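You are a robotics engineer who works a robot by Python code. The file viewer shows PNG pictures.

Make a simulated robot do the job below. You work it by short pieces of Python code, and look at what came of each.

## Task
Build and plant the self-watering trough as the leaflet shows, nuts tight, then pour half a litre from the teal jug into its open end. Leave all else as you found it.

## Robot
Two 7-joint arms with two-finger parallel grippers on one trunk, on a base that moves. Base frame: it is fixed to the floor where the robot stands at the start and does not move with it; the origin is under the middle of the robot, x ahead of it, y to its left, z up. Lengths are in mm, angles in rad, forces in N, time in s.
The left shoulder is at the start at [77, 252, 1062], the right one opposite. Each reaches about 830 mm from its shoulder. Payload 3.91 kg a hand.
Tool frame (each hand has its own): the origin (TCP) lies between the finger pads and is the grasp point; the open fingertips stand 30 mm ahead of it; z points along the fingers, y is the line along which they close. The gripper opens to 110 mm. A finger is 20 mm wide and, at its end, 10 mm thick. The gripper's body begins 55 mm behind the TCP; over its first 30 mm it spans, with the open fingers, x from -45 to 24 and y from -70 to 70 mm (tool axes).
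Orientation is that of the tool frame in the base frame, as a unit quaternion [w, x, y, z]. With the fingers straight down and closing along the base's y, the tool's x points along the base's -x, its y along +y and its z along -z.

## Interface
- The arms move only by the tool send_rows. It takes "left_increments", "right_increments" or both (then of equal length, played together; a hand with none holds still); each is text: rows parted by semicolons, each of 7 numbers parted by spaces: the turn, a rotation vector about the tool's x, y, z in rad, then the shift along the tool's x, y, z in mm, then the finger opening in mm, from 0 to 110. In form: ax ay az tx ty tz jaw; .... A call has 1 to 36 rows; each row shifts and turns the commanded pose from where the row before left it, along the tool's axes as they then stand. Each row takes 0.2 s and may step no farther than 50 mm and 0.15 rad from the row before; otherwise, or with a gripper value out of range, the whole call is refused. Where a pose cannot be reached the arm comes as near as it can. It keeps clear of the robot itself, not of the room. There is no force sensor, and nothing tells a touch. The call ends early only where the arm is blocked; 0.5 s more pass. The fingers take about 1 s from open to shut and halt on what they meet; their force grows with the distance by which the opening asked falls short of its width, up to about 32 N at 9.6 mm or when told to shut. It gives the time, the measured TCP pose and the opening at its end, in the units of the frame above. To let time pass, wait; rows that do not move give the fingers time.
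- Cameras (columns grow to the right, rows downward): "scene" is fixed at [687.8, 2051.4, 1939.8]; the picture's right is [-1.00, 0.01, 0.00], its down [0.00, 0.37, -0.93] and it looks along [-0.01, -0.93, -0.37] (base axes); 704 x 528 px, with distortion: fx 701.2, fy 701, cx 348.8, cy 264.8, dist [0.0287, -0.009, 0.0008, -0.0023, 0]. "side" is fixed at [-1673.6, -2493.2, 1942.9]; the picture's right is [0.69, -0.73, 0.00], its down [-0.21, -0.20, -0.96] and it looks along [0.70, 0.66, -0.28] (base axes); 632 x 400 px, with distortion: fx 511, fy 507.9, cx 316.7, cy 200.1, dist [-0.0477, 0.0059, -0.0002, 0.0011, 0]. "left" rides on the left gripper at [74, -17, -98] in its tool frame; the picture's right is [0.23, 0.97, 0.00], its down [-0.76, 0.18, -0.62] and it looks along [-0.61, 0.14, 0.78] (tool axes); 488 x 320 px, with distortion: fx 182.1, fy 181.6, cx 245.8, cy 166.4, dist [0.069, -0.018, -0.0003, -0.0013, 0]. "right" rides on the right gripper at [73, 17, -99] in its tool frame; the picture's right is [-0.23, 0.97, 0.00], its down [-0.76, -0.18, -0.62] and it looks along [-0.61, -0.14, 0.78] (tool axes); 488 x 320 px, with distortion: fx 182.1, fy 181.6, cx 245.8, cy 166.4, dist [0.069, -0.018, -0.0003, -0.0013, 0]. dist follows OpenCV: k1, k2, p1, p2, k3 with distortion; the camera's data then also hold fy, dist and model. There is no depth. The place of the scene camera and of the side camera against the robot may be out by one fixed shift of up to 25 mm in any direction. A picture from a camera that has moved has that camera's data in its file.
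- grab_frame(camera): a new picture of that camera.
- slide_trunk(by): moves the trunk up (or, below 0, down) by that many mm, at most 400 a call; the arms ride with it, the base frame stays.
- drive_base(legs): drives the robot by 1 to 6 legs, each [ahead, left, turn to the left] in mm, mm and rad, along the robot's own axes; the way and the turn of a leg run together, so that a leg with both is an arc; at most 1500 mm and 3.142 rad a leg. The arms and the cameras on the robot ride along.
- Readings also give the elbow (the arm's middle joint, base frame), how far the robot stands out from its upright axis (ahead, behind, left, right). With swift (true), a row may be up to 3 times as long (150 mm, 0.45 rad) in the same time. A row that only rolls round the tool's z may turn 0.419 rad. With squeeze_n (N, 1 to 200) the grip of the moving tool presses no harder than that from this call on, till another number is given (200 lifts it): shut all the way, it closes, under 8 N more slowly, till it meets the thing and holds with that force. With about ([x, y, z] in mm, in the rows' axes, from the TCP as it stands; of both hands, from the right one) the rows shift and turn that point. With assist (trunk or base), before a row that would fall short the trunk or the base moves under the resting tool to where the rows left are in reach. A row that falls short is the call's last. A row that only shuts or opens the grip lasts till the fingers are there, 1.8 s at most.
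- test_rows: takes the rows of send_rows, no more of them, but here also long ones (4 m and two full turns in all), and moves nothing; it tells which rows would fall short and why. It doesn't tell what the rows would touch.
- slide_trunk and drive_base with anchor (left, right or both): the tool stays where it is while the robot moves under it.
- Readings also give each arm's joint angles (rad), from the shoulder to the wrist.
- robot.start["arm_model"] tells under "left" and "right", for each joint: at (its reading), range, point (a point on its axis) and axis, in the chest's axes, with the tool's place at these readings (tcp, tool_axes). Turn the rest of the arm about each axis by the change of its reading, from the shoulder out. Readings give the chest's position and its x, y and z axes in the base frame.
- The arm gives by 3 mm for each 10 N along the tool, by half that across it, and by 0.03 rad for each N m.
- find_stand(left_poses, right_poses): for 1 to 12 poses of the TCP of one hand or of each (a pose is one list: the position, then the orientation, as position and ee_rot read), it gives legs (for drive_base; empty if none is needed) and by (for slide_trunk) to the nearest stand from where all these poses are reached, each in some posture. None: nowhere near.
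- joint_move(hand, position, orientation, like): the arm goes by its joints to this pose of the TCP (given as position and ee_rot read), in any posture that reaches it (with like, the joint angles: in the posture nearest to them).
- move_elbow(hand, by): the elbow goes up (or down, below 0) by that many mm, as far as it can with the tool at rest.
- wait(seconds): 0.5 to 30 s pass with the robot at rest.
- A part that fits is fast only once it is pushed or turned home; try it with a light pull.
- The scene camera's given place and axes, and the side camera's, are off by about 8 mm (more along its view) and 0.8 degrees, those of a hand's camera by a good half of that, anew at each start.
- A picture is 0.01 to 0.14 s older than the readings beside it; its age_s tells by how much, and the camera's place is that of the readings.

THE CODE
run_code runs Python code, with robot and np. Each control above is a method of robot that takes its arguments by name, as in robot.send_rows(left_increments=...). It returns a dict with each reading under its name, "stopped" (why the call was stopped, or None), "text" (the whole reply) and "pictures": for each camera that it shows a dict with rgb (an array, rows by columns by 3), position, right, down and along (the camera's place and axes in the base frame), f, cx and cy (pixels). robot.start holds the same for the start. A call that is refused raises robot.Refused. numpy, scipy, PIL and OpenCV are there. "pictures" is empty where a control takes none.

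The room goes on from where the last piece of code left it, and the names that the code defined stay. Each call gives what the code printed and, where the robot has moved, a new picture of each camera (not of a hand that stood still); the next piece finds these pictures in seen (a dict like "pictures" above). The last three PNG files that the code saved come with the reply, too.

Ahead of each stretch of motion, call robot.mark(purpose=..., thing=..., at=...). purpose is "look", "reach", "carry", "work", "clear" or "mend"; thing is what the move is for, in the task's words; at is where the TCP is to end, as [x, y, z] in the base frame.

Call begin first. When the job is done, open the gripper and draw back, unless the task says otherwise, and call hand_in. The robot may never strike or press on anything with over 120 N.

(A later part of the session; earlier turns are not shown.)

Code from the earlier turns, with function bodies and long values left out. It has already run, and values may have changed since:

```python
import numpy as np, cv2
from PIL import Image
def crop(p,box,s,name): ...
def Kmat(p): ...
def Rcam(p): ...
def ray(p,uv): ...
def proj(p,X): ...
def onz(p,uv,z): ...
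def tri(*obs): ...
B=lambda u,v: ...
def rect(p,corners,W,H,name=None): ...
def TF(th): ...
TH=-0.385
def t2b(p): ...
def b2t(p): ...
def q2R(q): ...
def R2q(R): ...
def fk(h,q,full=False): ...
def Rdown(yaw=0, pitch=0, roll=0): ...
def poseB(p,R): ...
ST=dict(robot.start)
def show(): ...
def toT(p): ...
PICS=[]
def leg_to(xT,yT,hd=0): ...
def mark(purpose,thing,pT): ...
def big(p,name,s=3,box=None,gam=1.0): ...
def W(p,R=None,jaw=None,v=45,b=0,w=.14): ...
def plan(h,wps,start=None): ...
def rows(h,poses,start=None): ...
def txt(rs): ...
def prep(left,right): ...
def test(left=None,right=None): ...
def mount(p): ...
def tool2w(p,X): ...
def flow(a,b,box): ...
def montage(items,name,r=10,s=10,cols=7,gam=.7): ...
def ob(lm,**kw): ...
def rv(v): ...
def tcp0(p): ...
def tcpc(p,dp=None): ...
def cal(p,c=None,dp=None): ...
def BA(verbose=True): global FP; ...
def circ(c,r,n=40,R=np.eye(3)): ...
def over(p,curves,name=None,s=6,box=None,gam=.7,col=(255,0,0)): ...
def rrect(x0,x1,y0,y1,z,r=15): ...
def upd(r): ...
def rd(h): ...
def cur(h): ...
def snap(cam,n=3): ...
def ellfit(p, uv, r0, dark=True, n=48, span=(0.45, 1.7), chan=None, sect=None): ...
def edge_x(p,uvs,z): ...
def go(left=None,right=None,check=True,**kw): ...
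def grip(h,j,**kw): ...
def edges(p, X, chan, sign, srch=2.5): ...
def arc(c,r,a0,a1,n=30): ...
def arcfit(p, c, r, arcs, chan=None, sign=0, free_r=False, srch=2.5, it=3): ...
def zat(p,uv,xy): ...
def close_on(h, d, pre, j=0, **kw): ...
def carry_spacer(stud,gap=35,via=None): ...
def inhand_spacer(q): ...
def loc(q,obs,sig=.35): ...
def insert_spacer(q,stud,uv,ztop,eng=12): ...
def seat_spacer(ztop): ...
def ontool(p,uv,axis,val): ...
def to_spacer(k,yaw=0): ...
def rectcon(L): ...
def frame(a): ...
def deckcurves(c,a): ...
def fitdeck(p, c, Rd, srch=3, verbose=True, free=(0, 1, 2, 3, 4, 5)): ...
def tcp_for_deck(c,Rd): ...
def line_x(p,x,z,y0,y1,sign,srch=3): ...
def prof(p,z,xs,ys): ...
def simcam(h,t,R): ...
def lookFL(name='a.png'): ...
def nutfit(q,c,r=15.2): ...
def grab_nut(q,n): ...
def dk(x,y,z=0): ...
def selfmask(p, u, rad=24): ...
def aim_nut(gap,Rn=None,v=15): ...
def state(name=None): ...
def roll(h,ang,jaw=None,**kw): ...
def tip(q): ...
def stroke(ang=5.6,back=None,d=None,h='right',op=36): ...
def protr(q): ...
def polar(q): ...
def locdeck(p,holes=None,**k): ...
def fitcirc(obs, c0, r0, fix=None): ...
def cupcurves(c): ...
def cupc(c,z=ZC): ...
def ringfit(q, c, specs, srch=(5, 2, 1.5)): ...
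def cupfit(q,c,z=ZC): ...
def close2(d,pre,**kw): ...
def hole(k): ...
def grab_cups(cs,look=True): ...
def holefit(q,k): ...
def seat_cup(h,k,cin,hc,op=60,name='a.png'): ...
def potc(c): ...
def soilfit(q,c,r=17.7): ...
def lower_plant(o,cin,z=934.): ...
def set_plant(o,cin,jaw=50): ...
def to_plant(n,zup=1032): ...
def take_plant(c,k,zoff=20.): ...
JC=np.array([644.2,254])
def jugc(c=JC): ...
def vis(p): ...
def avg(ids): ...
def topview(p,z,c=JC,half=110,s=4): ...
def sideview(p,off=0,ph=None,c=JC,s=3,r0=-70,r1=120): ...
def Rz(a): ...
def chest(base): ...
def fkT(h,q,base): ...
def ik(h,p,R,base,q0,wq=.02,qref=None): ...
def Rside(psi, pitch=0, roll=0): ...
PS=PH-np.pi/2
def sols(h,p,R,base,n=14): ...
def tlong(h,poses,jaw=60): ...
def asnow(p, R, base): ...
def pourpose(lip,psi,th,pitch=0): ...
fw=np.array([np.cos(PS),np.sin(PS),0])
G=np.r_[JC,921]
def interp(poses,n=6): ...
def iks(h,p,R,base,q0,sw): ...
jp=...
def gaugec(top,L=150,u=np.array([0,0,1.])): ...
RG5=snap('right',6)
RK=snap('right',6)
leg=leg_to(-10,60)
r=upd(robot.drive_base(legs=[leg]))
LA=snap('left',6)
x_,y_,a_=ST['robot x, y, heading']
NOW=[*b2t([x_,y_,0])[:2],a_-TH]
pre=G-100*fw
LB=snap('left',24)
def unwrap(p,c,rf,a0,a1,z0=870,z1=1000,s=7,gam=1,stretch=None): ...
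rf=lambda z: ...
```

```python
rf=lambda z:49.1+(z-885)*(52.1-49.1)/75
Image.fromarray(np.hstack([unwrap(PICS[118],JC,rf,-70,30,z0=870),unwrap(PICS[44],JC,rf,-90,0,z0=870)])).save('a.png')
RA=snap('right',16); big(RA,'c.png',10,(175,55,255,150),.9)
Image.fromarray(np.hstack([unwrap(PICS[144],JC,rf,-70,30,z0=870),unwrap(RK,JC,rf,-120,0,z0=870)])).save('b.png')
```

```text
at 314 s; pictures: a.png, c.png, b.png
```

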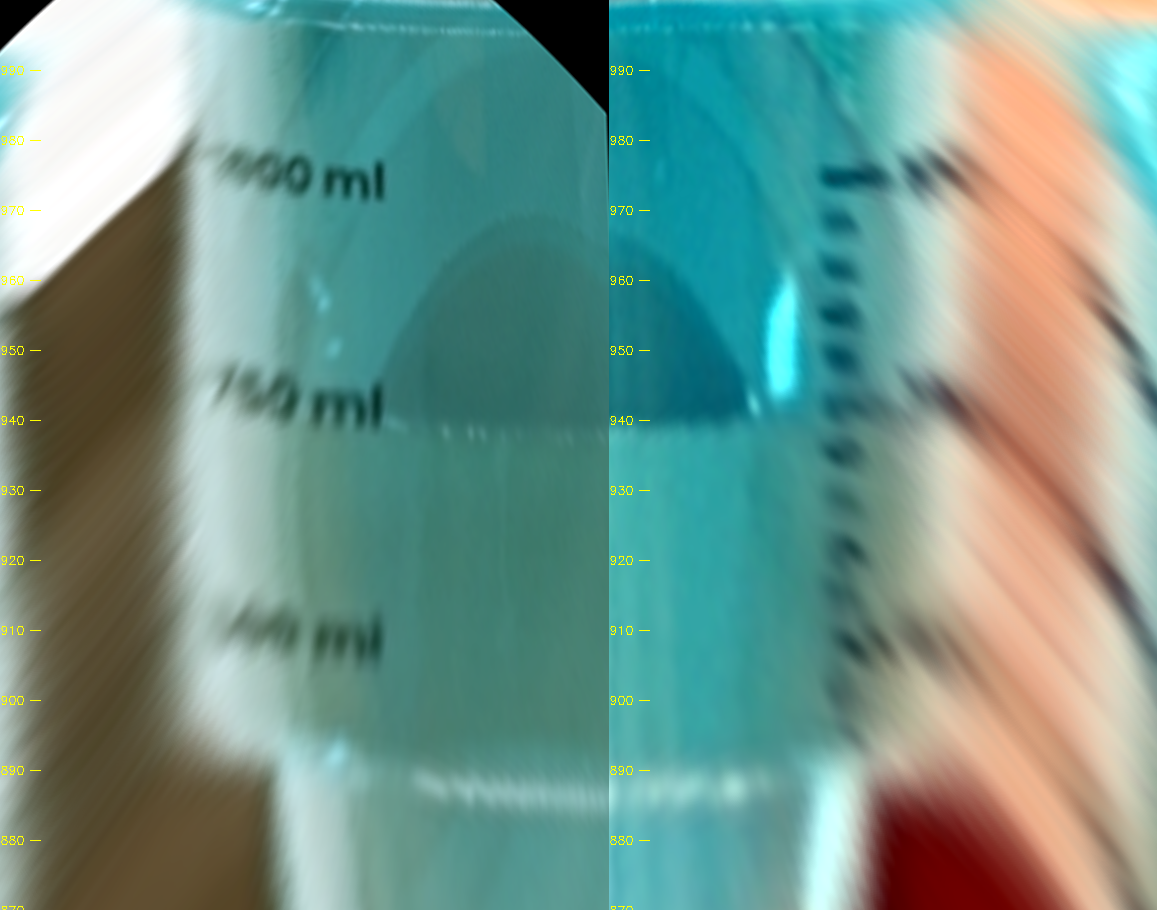

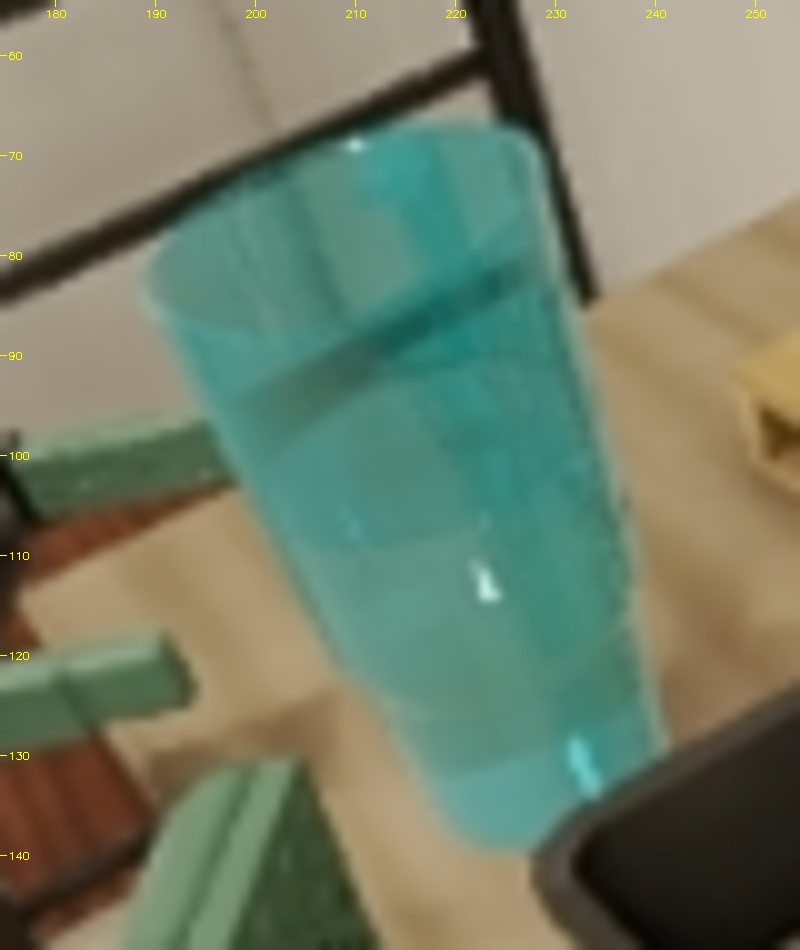

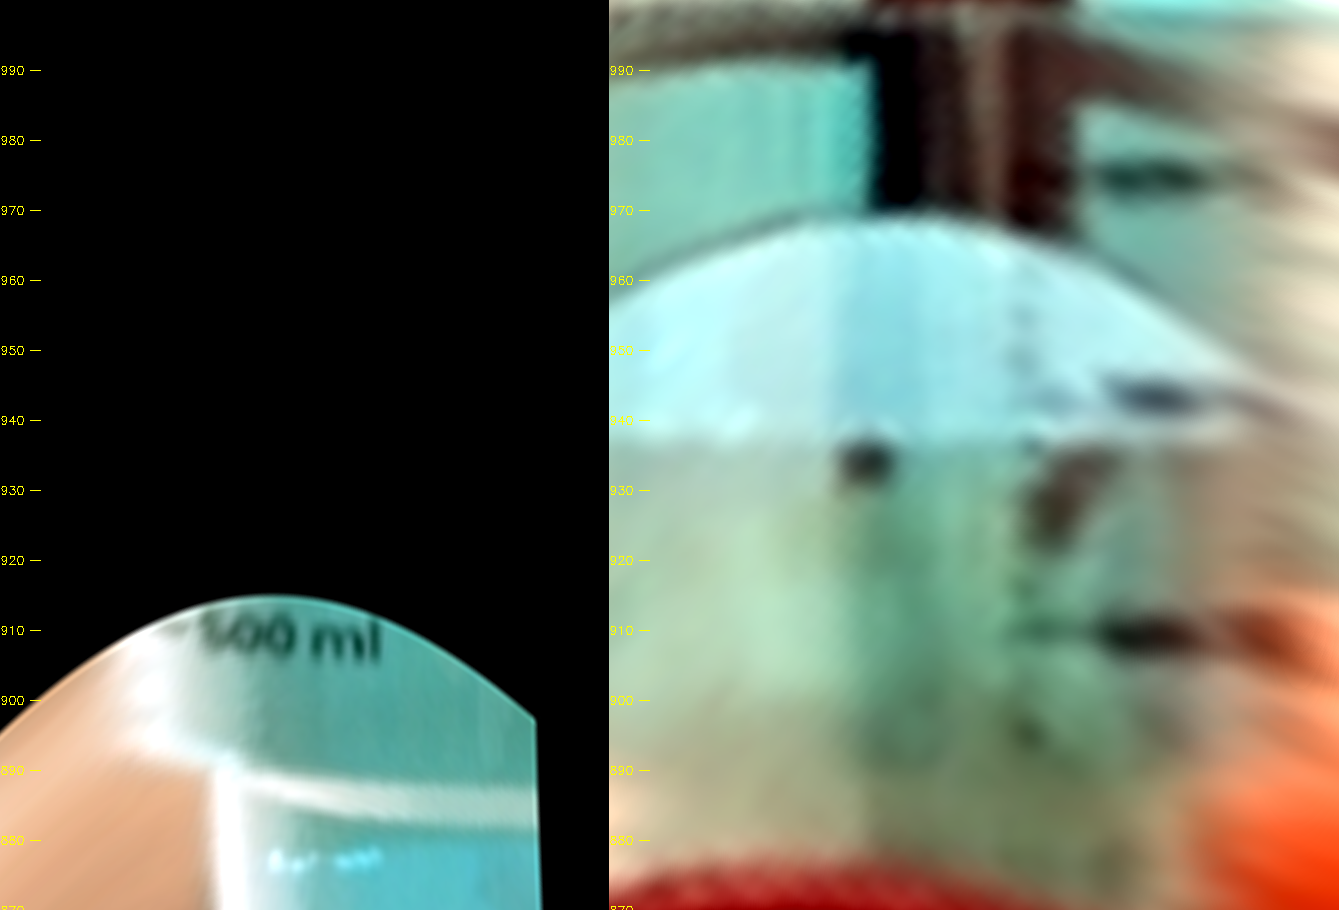

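```python
go(left=[W(G-42*fw,Rside(PS),v=25)])
LC=snap('left',8); t,R=tcpc(LC); print(R.T@(G-t))
def jugsil(c=JC): return [circ([*c,z],r) for z,r in((935.8,49),(888,49.2),(921,50.6),(998.3,53.3))]
over(LC,jugsil(),'a.png',3)
Image.fromarray(sideview(LC,0,s=5,r0=-80,r1=110)).save('b.png')
```

```text
left 3 rows at [607.5 275.6 920.8] err [-0.7 -0.  -0.2] rot [-1.  3.  1.] jaw 110.1 t 315.3
[ 0.23 -0.4  42.48]
at 315 s; pictures: scene, left, side, a.png, b.png
```

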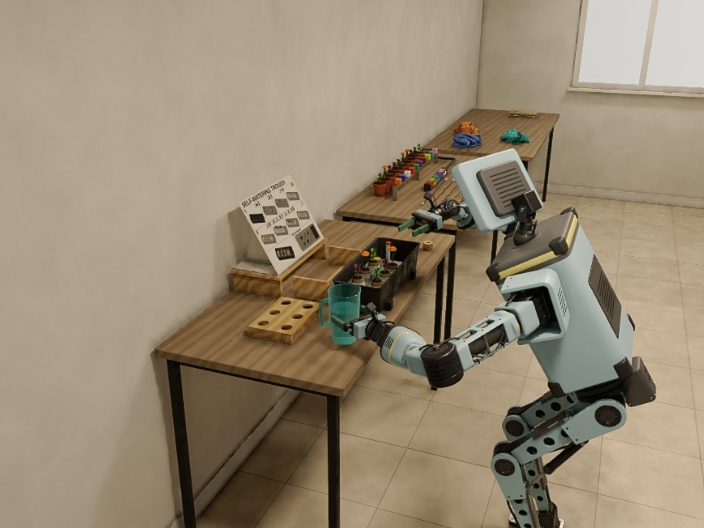

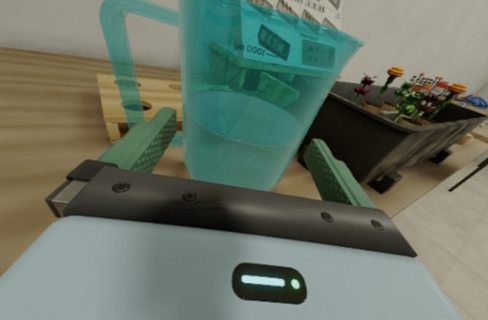

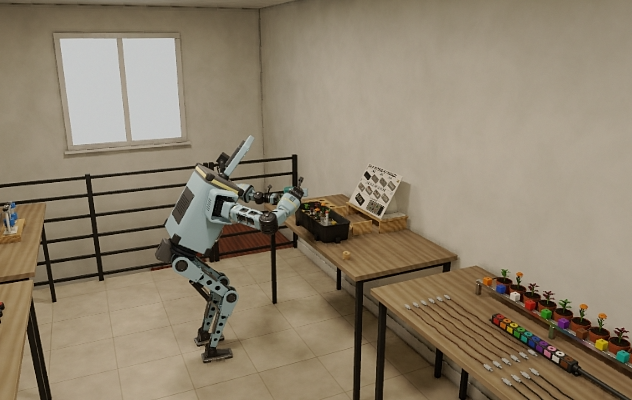

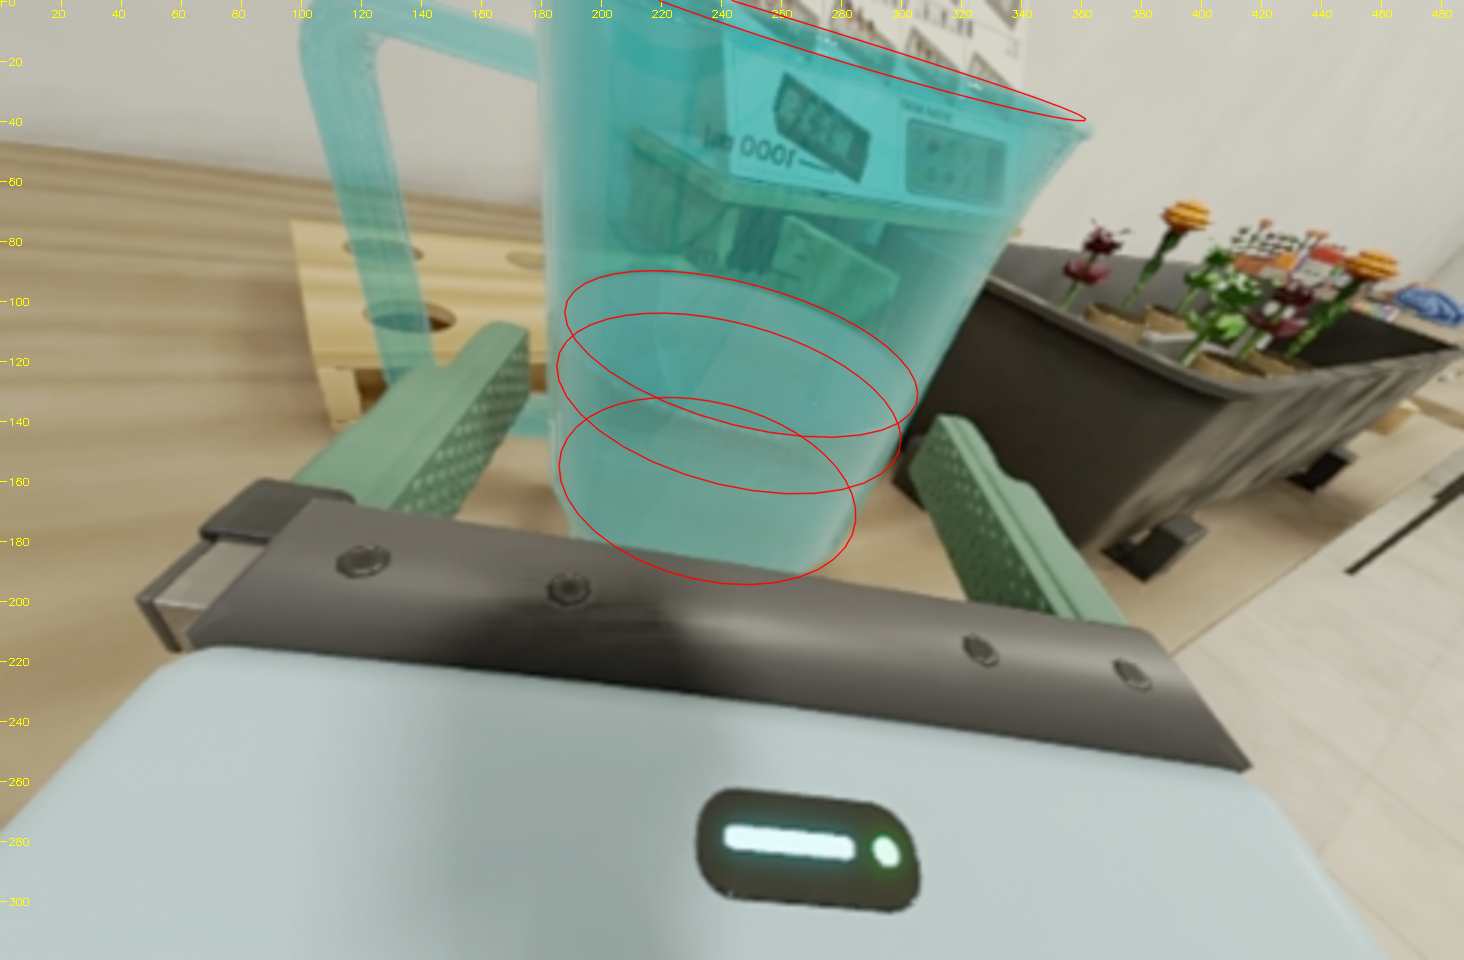

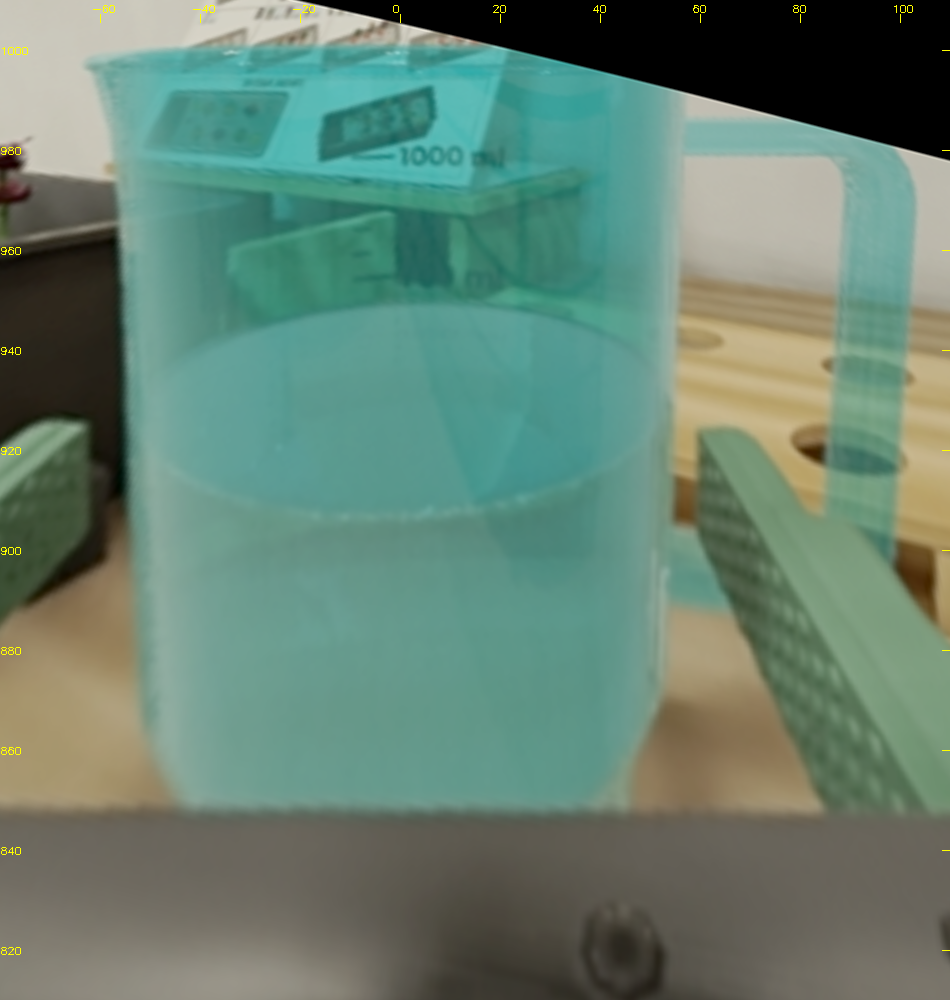

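```python
go(left=[W(G-2.5*fw,Rside(PS),v=14)])
LD=snap('left',4); t,R=tcpc(LD); print(R.T@(G-t))
over(LD,jugsil(),'a.png',3)
assert np.abs((R.T@(G-t))[:2]).max()<3
grip('left',0,squeeze_n=200)
LE=snap('left',8); t,R=tcpc(LE); TJ0=(t,R); print(t,R.T@(G-t),R[:,0])
over(LE,jugsil(),'b.png',3)
```

```text
left 3 rows at [641.9 253.7 921.5] err [-0.1 -1.6  0.5] rot [-1.  3.  1.] jaw 110.1 t 316.2
[-0.34 -1.23  2.19]
left jaw 100.9 [641.7 254.1 922. ]
[642.25 254.14 921.33] [-0.33 -0.88  1.74] [ 0. -0.  1.]
at 317 s; pictures: scene, left, side, a.png, b.png
```

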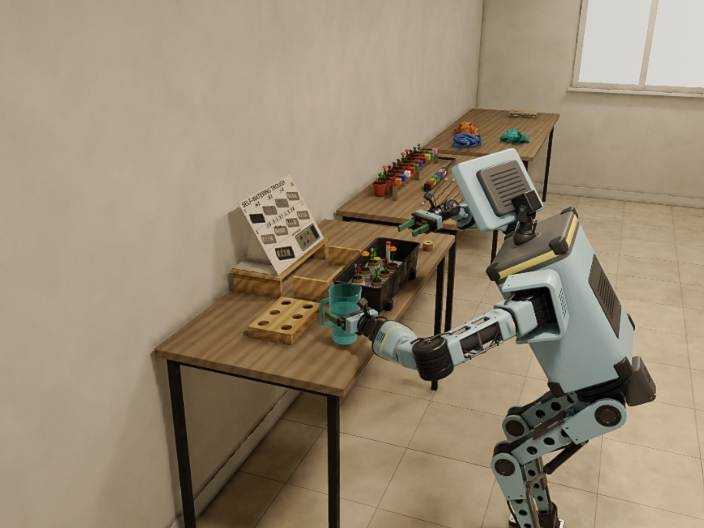

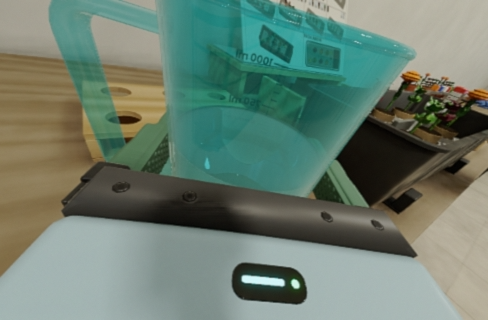

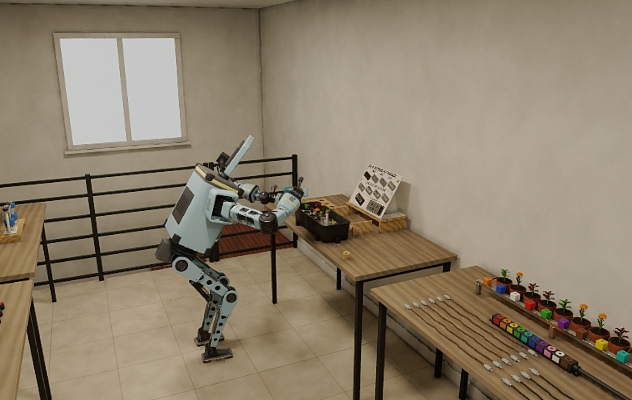

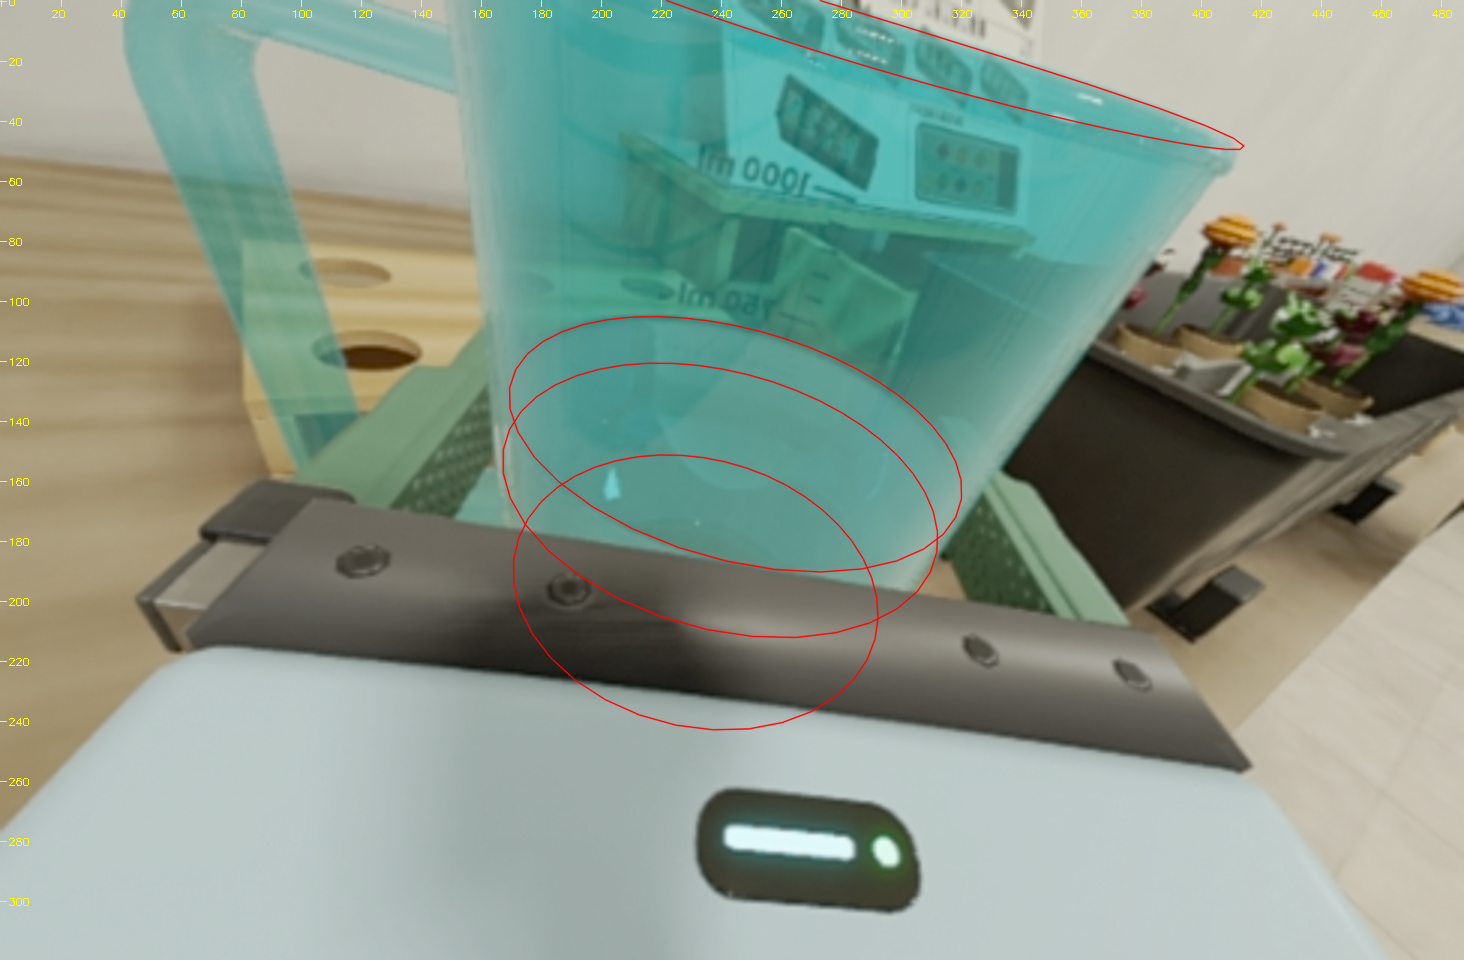

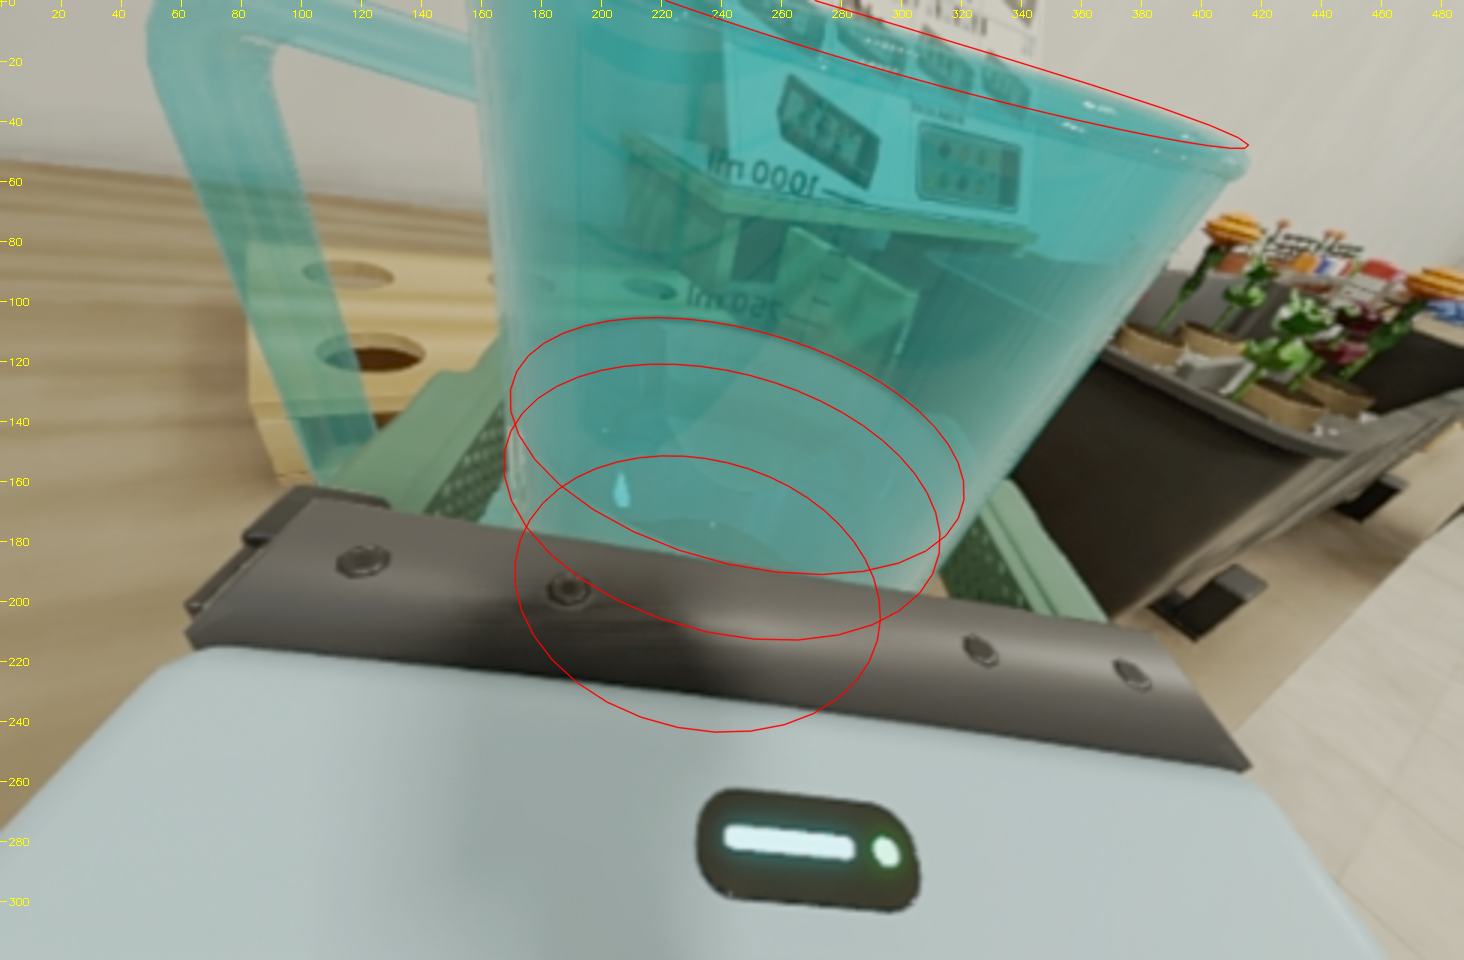

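```python
ZJ0=TJ0[0][2]; AXZ=1.7
def Rin(z): return np.interp(z,[822,876,888,998.3],[39.8,41.4,47.2,51.25])
def spout(z,a): return 8.5*np.clip((z-962)/36.3,0,1)**2*np.exp(-(a/.45)**2)
zz=np.arange(822.25,998.3,.5); g=np.arange(-62,62.1,1.); GY,GZ=np.meshgrid(g,g,indexing='ij'); RR=np.hypot(GY,GZ); AA=np.arctan2(GZ,GY)
VOX=np.concatenate([np.c_[np.full(m.sum(),z),GY[m],GZ[m]] for z in zz for m in [RR<Rin(z)+spout(z,AA)]]); DV=.5e-3
print([round((VOX[:,0]<z).sum()*DV) for z in(908.8,935.8,942.5,974.6)])
def vol(th,h): return ((VOX[:,0]*np.cos(th)-VOX[:,1]*np.sin(th))<h).sum()*DV
for d in(44,46,50,55,60,65,70,72,74,76,78,80,82):
    th=np.radians(d); zs=np.linspace(950,998.3,50); crest=(zs*np.cos(th)-(Rin(zs)+spout(zs,0))*np.sin(th))
    print(d,'tip',round(vol(th,crest[-1])),'crest',round(vol(th,crest.max())),'round rim',round(vol(th,998.3*np.cos(th)-51.25*np.sin(th))))
# open end from above
def top2(p,z,c,half=130,s=3):
    im=topview(p,z,c,half,s); return im
Image.fromarray(np.hstack([topview(RG5,938,[672,-340],120,3),topview(RG5,888.5,[672,-340],120,3)])).save('a.png')
```

```text
[503, 702, 752, 1001]
44 tip 746 crest 746 round rim 810
46 tip 715 crest 715 round rim 784
50 tip 648 crest 648 round rim 725
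55 tip 556 crest 556 round rim 643
60 tip 446 crest 446 round rim 547
65 tip 317 crest 318 round rim 426
70 tip 195 crest 203 round rim 298
72 tip 151 crest 164 round rim 250
74 tip 110 crest 128 round rim 203
76 tip 74 crest 96 round rim 159
78 tip 43 crest 68 round rim 119
80 tip 19 crest 44 round rim 82
82 tip 3 crest 24 round rim 50
at 317 s; pictures: a.png
```

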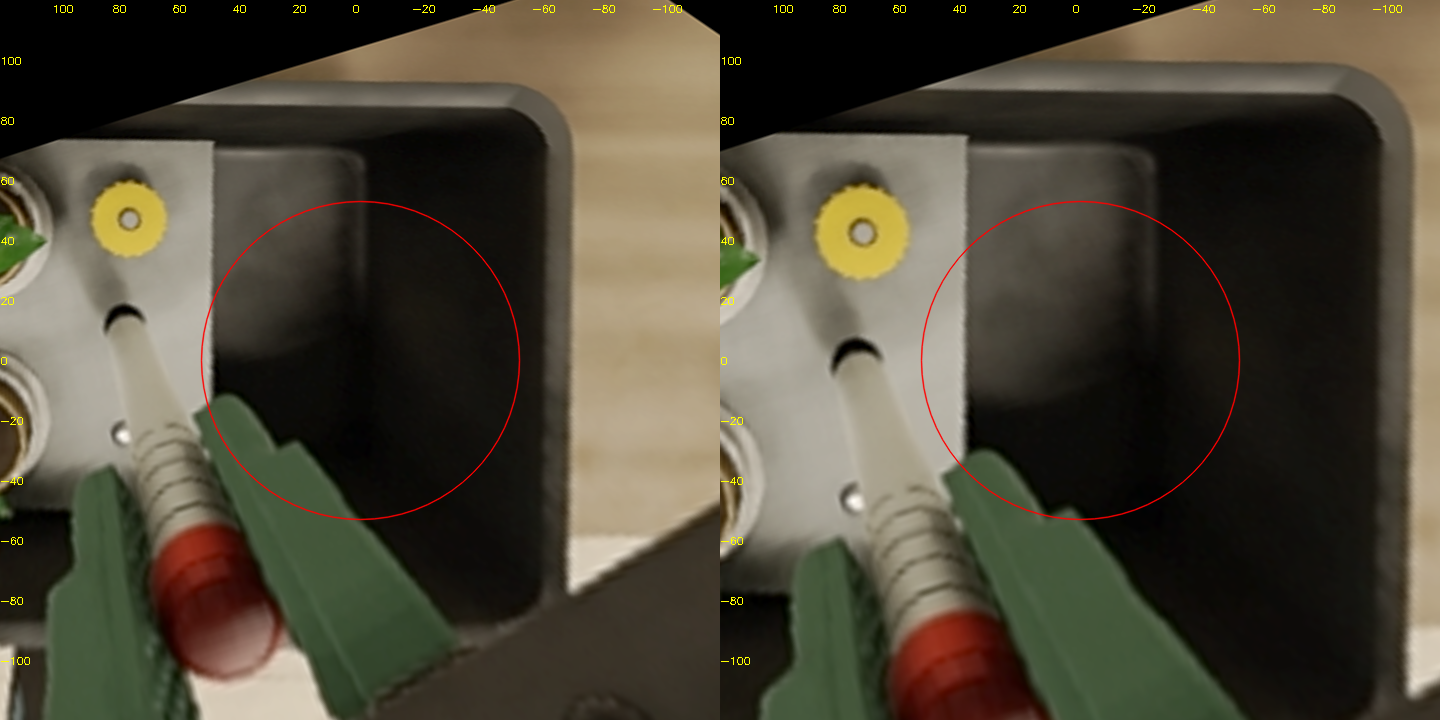

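```python
LIP=np.array([998.3-ZJ0,60.,AXZ])
def pourpose(lip,psi,th):
    R=Rside(psi,0,th); return np.array(lip,float)-R@LIP,R
def Rout(z): return np.interp(z,[820,876,888,998.3],[41,43,49.4,53.5])
aa=np.linspace(-np.pi,np.pi,48,endpoint=False)
JP=np.concatenate([np.c_[np.full(48,z-ZJ0),(Rout(z)+spout(z,aa))*np.cos(aa),AXZ+(Rout(z)+spout(z,aa))*np.sin(aa)] for z in np.linspace(820,998.3,37)])
def boxp(x,y,z,st=8): return np.array(np.meshgrid(*[np.linspace(a,b,max(2,int((b-a)/st)+1)) for a,b in(x,y,z)])).reshape(3,-1).T
HP=np.r_[boxp((-13,13),(50,67),(-55,31)),boxp((-45,24),(-72,72),(-85,-55)),boxp((-55,55),(-62,62),(-200,-85),12),boxp((24,100),(-45,15),(-125,-75))]
def clear(p,R):
    out=[]
    for PTS in(JP,HP):
        X=p+PTS@R.T
        d=np.linalg.norm(np.maximum(np.maximum(np.array([576,-412,820])-X,X-[768,82,938]),0),axis=1).min()
        cyl=lambda c,r,zt:np.hypot(np.maximum(np.hypot(X[:,0]-c[0],X[:,1]-c[1])-r,0),np.maximum(X[:,2]-zt,0)).min()
        out+=[d,cyl((671,-266),10,985),cyl((633,-206),32,988),X[:,2].min()-820]
    return np.round(out)
psi=np.radians(62); LXY=np.array([640,-337.])
def lipz(d): return np.interp(d,[0,20,35,45,55,65,75],[1150,1100,1050,1024,1010,997,987])
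def lipxy(d): return LXY-np.interp(d,[0,35],[30,0])*np.array([np.sin(psi),-np.cos(psi)])
for d in(0,10,20,30,35,40,45,50,55,60,65,70,75):
    p,R=pourpose([*lipxy(d),lipz(d)],psi,np.radians(d)); print(d,p.round(),clear(p,R))
Bs=[156,-894,np.radians(32)]
CARRY=asnow(*pourpose([*lipxy(0),1189],psi,0),Bs); print(CARRY[0])
tlong('left',[(TJ0[0]+[0,0,100],Rside(PS)),CARRY]+[asnow(*pourpose([*lipxy(d),lipz(d)],psi,np.radians(d)),Bs) for d in(20,35,45,55,65,75,80)],0);
```

```text
0 [ 560. -296. 1073.] [ 34.  63.  41. 152.  80.  85.  91. 198.]
10 [ 556. -294. 1060.] [ 15.  72.  45. 133.  58.  67.  73. 175.]
20 [ 555. -294. 1048.] [ 12.  72.  45. 119.  43.  55.  61. 155.]
30 [ 556. -294. 1030.] [ 18.  66.  40. 102.  20.  48.  52. 131.]
35 [ 557. -295. 1021.] [ 17.  60.  38.  95.  17.  45.  51. 121.]
40 [ 555. -294. 1017.] [ 20.  57.  38.  93.  18.  46.  51. 115.]
45 [ 554. -293. 1012.] [ 18.  53.  37.  91.  17.  49.  51. 109.]
50 [ 553. -293. 1013.] [ 21.  51.  37.  97.  16.  52.  51. 109.]
55 [ 553. -293. 1015.] [ 25.  48.  38. 103.  15.  54.  51. 110.]
60 [ 554. -293. 1017.] [ 28.  45.  38. 111.  14.  56.  51. 112.]
65 [ 555. -294. 1019.] [ 31.  42.  38. 119.  15.  59.  51. 115.]
70 [ 557. -295. 1022.] [ 35.  40.  39. 129.  17.  61.  51. 119.]
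75 [ 560. -296. 1025.] [ 38.  37.  39. 139.  19.  62.  51. 124.]
[ 641.21  347.87 1112.03]
every row is in reach
at 317 s; pictures: scene, side
```

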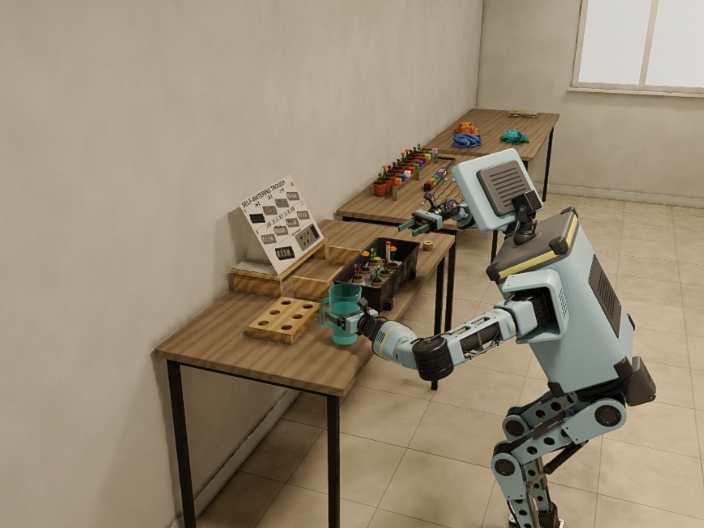

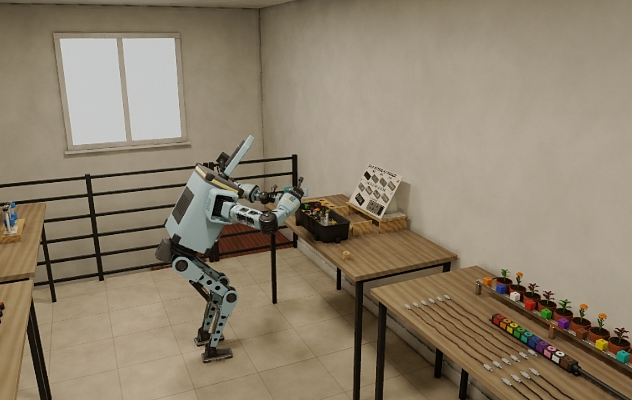

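```python
mark('carry','teal jug',[560,-296,1075])
t,R=cur('left')
go(left=[W(t+[0,0,8],R,v=8),W(t+[0,0,36],v=14)])
LF=snap('left',8); t,R=tcpc(LF); print(t,R[:,0].round(4))
def jugtool(t,R,dx=0):  # model curves riding with the tool
    o=[]
    for z,r in((888,49.2),(942.5,51.4),(974.6,52.6),(998.3,53.3)):
        rr=r+spout(z,np.r_[aa,np.pi]); a_=np.r_[aa,np.pi]; o.append(t+np.c_[np.full(49,z-ZJ0+dx),rr*np.cos(a_),AXZ+rr*np.sin(a_)]@R.T)
    return o
a=over(LE,jugtool(*tcpc(LE)),None,3,(30,0,440,200)); b=over(LF,jugtool(t,R),None,3,(30,0,440,200)); Image.fromarray(np.vstack([a,b])).save('a.png')
```

```text
left 3 rows at [641.2 253.8 958.3] err [-1.  -0.3  1. ] rot [ 3. -1. -4.] jaw 100.9 t 318.9
[641.25 254.36 957.77] [ 0. -0.  1.]
at 319 s; pictures: scene, left, side, a.png
```

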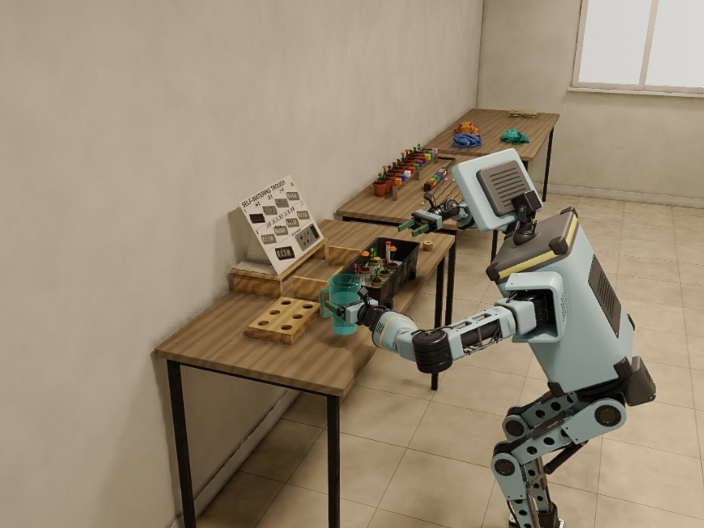

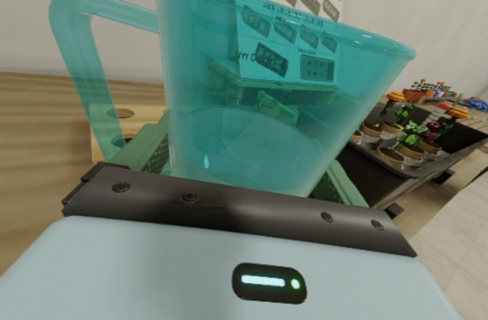

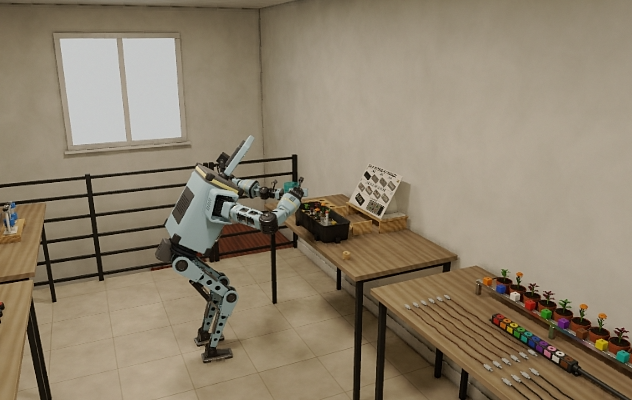

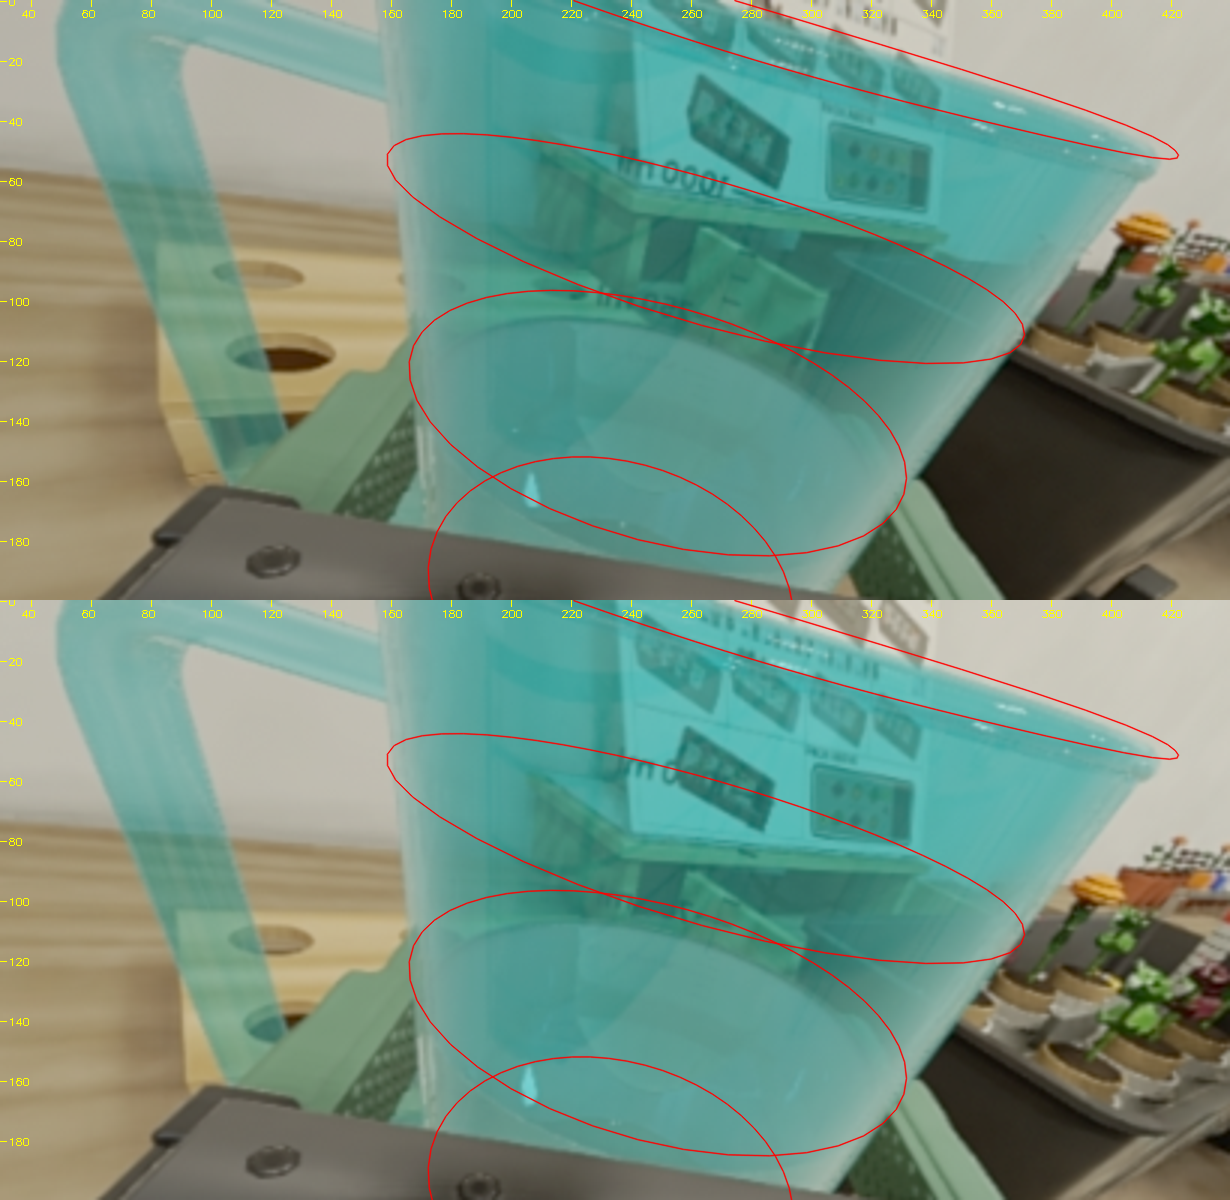

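```python
t,R=cur('left')
go(left=[W(t+[0,0,25],R,v=20,b=10),W(CARRY[0],CARRY[1],v=22,w=.11)])
LG=snap('left',6); show(); t,R=tcpc(LG)
over(LG,jugtool(t,R),'a.png',3,(30,0,440,200))
leg=leg_to(Bs[0],Bs[1],Bs[2]); print(leg)
# where jug and right hand pass on this arc
b=np.array(NOW); w=leg[2]; rel=Rz(-b[2])@(t-np.r_[b[:2],0]); relr=Rz(-b[2])@(cur('right')[0]-np.r_[b[:2],0]); rele=Rz(-b[2])@(b2t(ST['right_elbow'])-np.r_[b[:2],0])
for s in np.linspace(.2,1,5):
    a=w*s; V=np.array([[np.sin(a),-(1-np.cos(a))],[1-np.cos(a),np.sin(a)]])/w; d=Rz(b[2])[:2,:2]@V@leg[:2]; o=np.r_[b[:2]+d,0]
    print(o.round(),(o+Rz(b[2]+a)@rel).round(),(o+Rz(b[2]+a)@relr).round(),(o+Rz(b[2]+a)@rele).round())
```

```text
left 11 rows at [ 642.6  348.4 1110.6] err [ 1.4  0.6 -1.4] rot [2. 3. 1.] jaw 100.9 t 321.5
left [ 643.2  348.4 1111. ] z [0.87 0.5  0.  ] y [ 0.5  -0.87 -0.  ] jaw 100.9 q [2.381, 0.754, -1.737, 1.883, 0.175, -1.634, -1.524] elb [ 316.  516. 1120.]
right [ 543.2 -143.7 1090.9] z [ 0.47  0.86 -0.18] y [ 0.88 -0.48 -0.  ] jaw 60.5 q [1.855, 1.136, -1.035, 1.922, -0.977, 0.576, -0.583] elb [ 220. -483. 1033.]
base [-19.1  57.5   0. ] -0.004 chest [  41.   59. 1074.] t 321.5
[-93.25391307365953, -975.9429460081228, 0.5625053606381855]
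[ -27. -138.    0.] [ 598.  225. 1111.] [ 554. -275. 1091.] [ 271. -648. 1033.]
[ -14. -334.    0.] [ 567.   97. 1111.] [ 579. -405. 1091.] [ 340. -807. 1033.]
[  22. -527.    0.] [ 550.  -33. 1111.] [ 619. -530. 1091.] [ 426. -957. 1033.]
[  79. -714.    0.] [ 548. -164. 1111.] [ 672. -651. 1091.] [  529. -1097.  1033.]
[ 156. -894.    0.] [ 561. -295. 1111.] [ 739. -764. 1091.] [  646. -1224.  1033.]
at 321 s; pictures: scene, left, side, a.png
```

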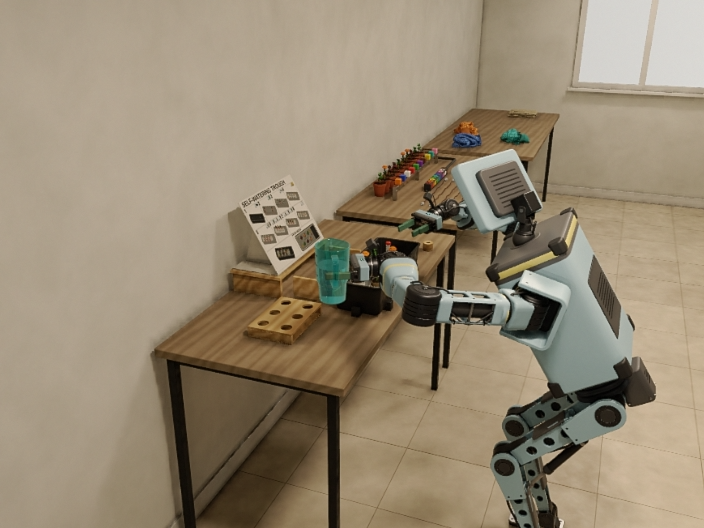

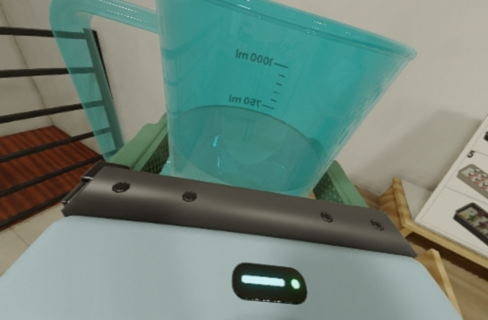

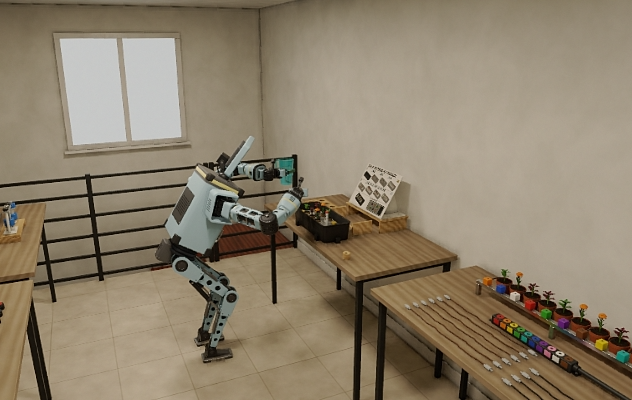

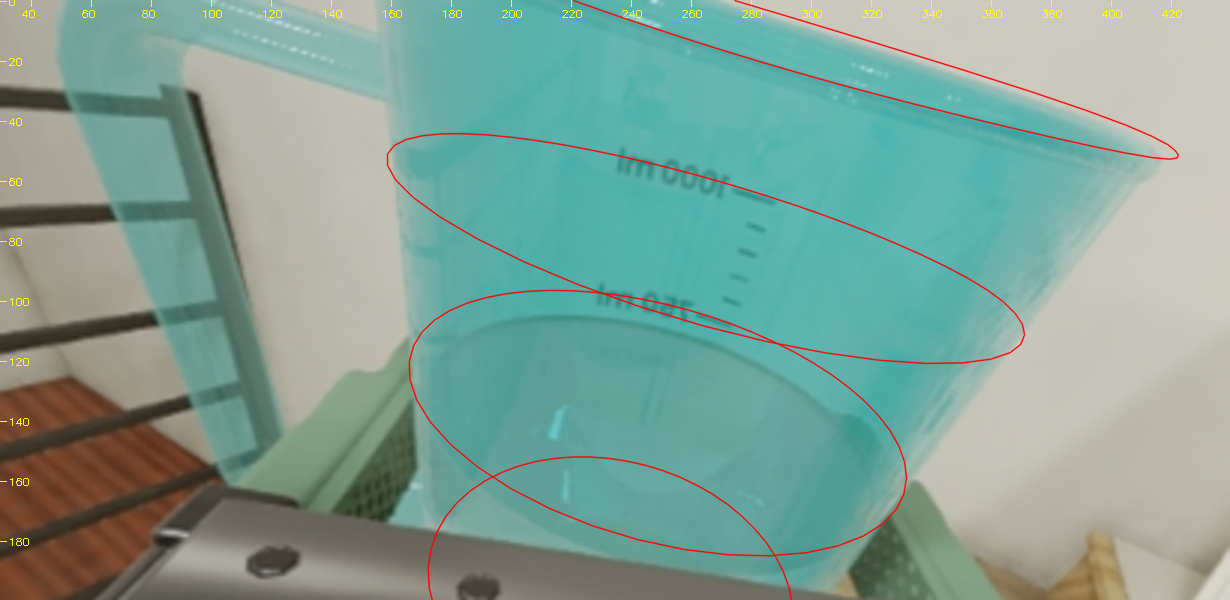

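```python
LG=snap('left',16)
r=upd(robot.drive_base(legs=[leg])); print(r['stopped']); show()
LH=snap('left',12); RH=snap('right',12); t,R=tcpc(LH)
def rimc(z=938): 
    return [np.array([[578,80,z],[578,-411,z],[765,-411,z],[765,80,z],[578,80,z]],float),np.array([[592,-303,888.5],[748,-303,888.5]]),circ([671,-266,975.7],9)]
def dens(cs): return [np.concatenate([np.linspace(a,b,12) for a,b in zip(c[:-1],c[1:])]) for c in cs]
over(LH,jugtool(t,R)+dens(rimc()),'a.png',3); over(RH,jugtool(t,R)+dens(rimc()),'b.png',5,(120,0,380,180))
```

```text
None
left [ 564.6 -303.  1111.8] z [ 0.48  0.88 -0.  ] y [ 0.88 -0.48 -0.  ] jaw 100.9 q [2.381, 0.757, -1.735, 1.887, 0.176, -1.628, -1.524] elb [ 197. -331. 1124.]
right [ 737.1 -774.1 1091.6] z [-0.05  0.98 -0.17] y [ 1.    0.05 -0.  ] jaw 60.5 q [1.855, 1.136, -1.035, 1.922, -0.977, 0.576, -0.583] elb [  635. -1238.  1035.]
base [ 150.3 -899.8    0. ] 0.549 chest [ 203. -864. 1073.] t 330.4
at 330 s; pictures: scene, right, left, side, a.png, b.png
```

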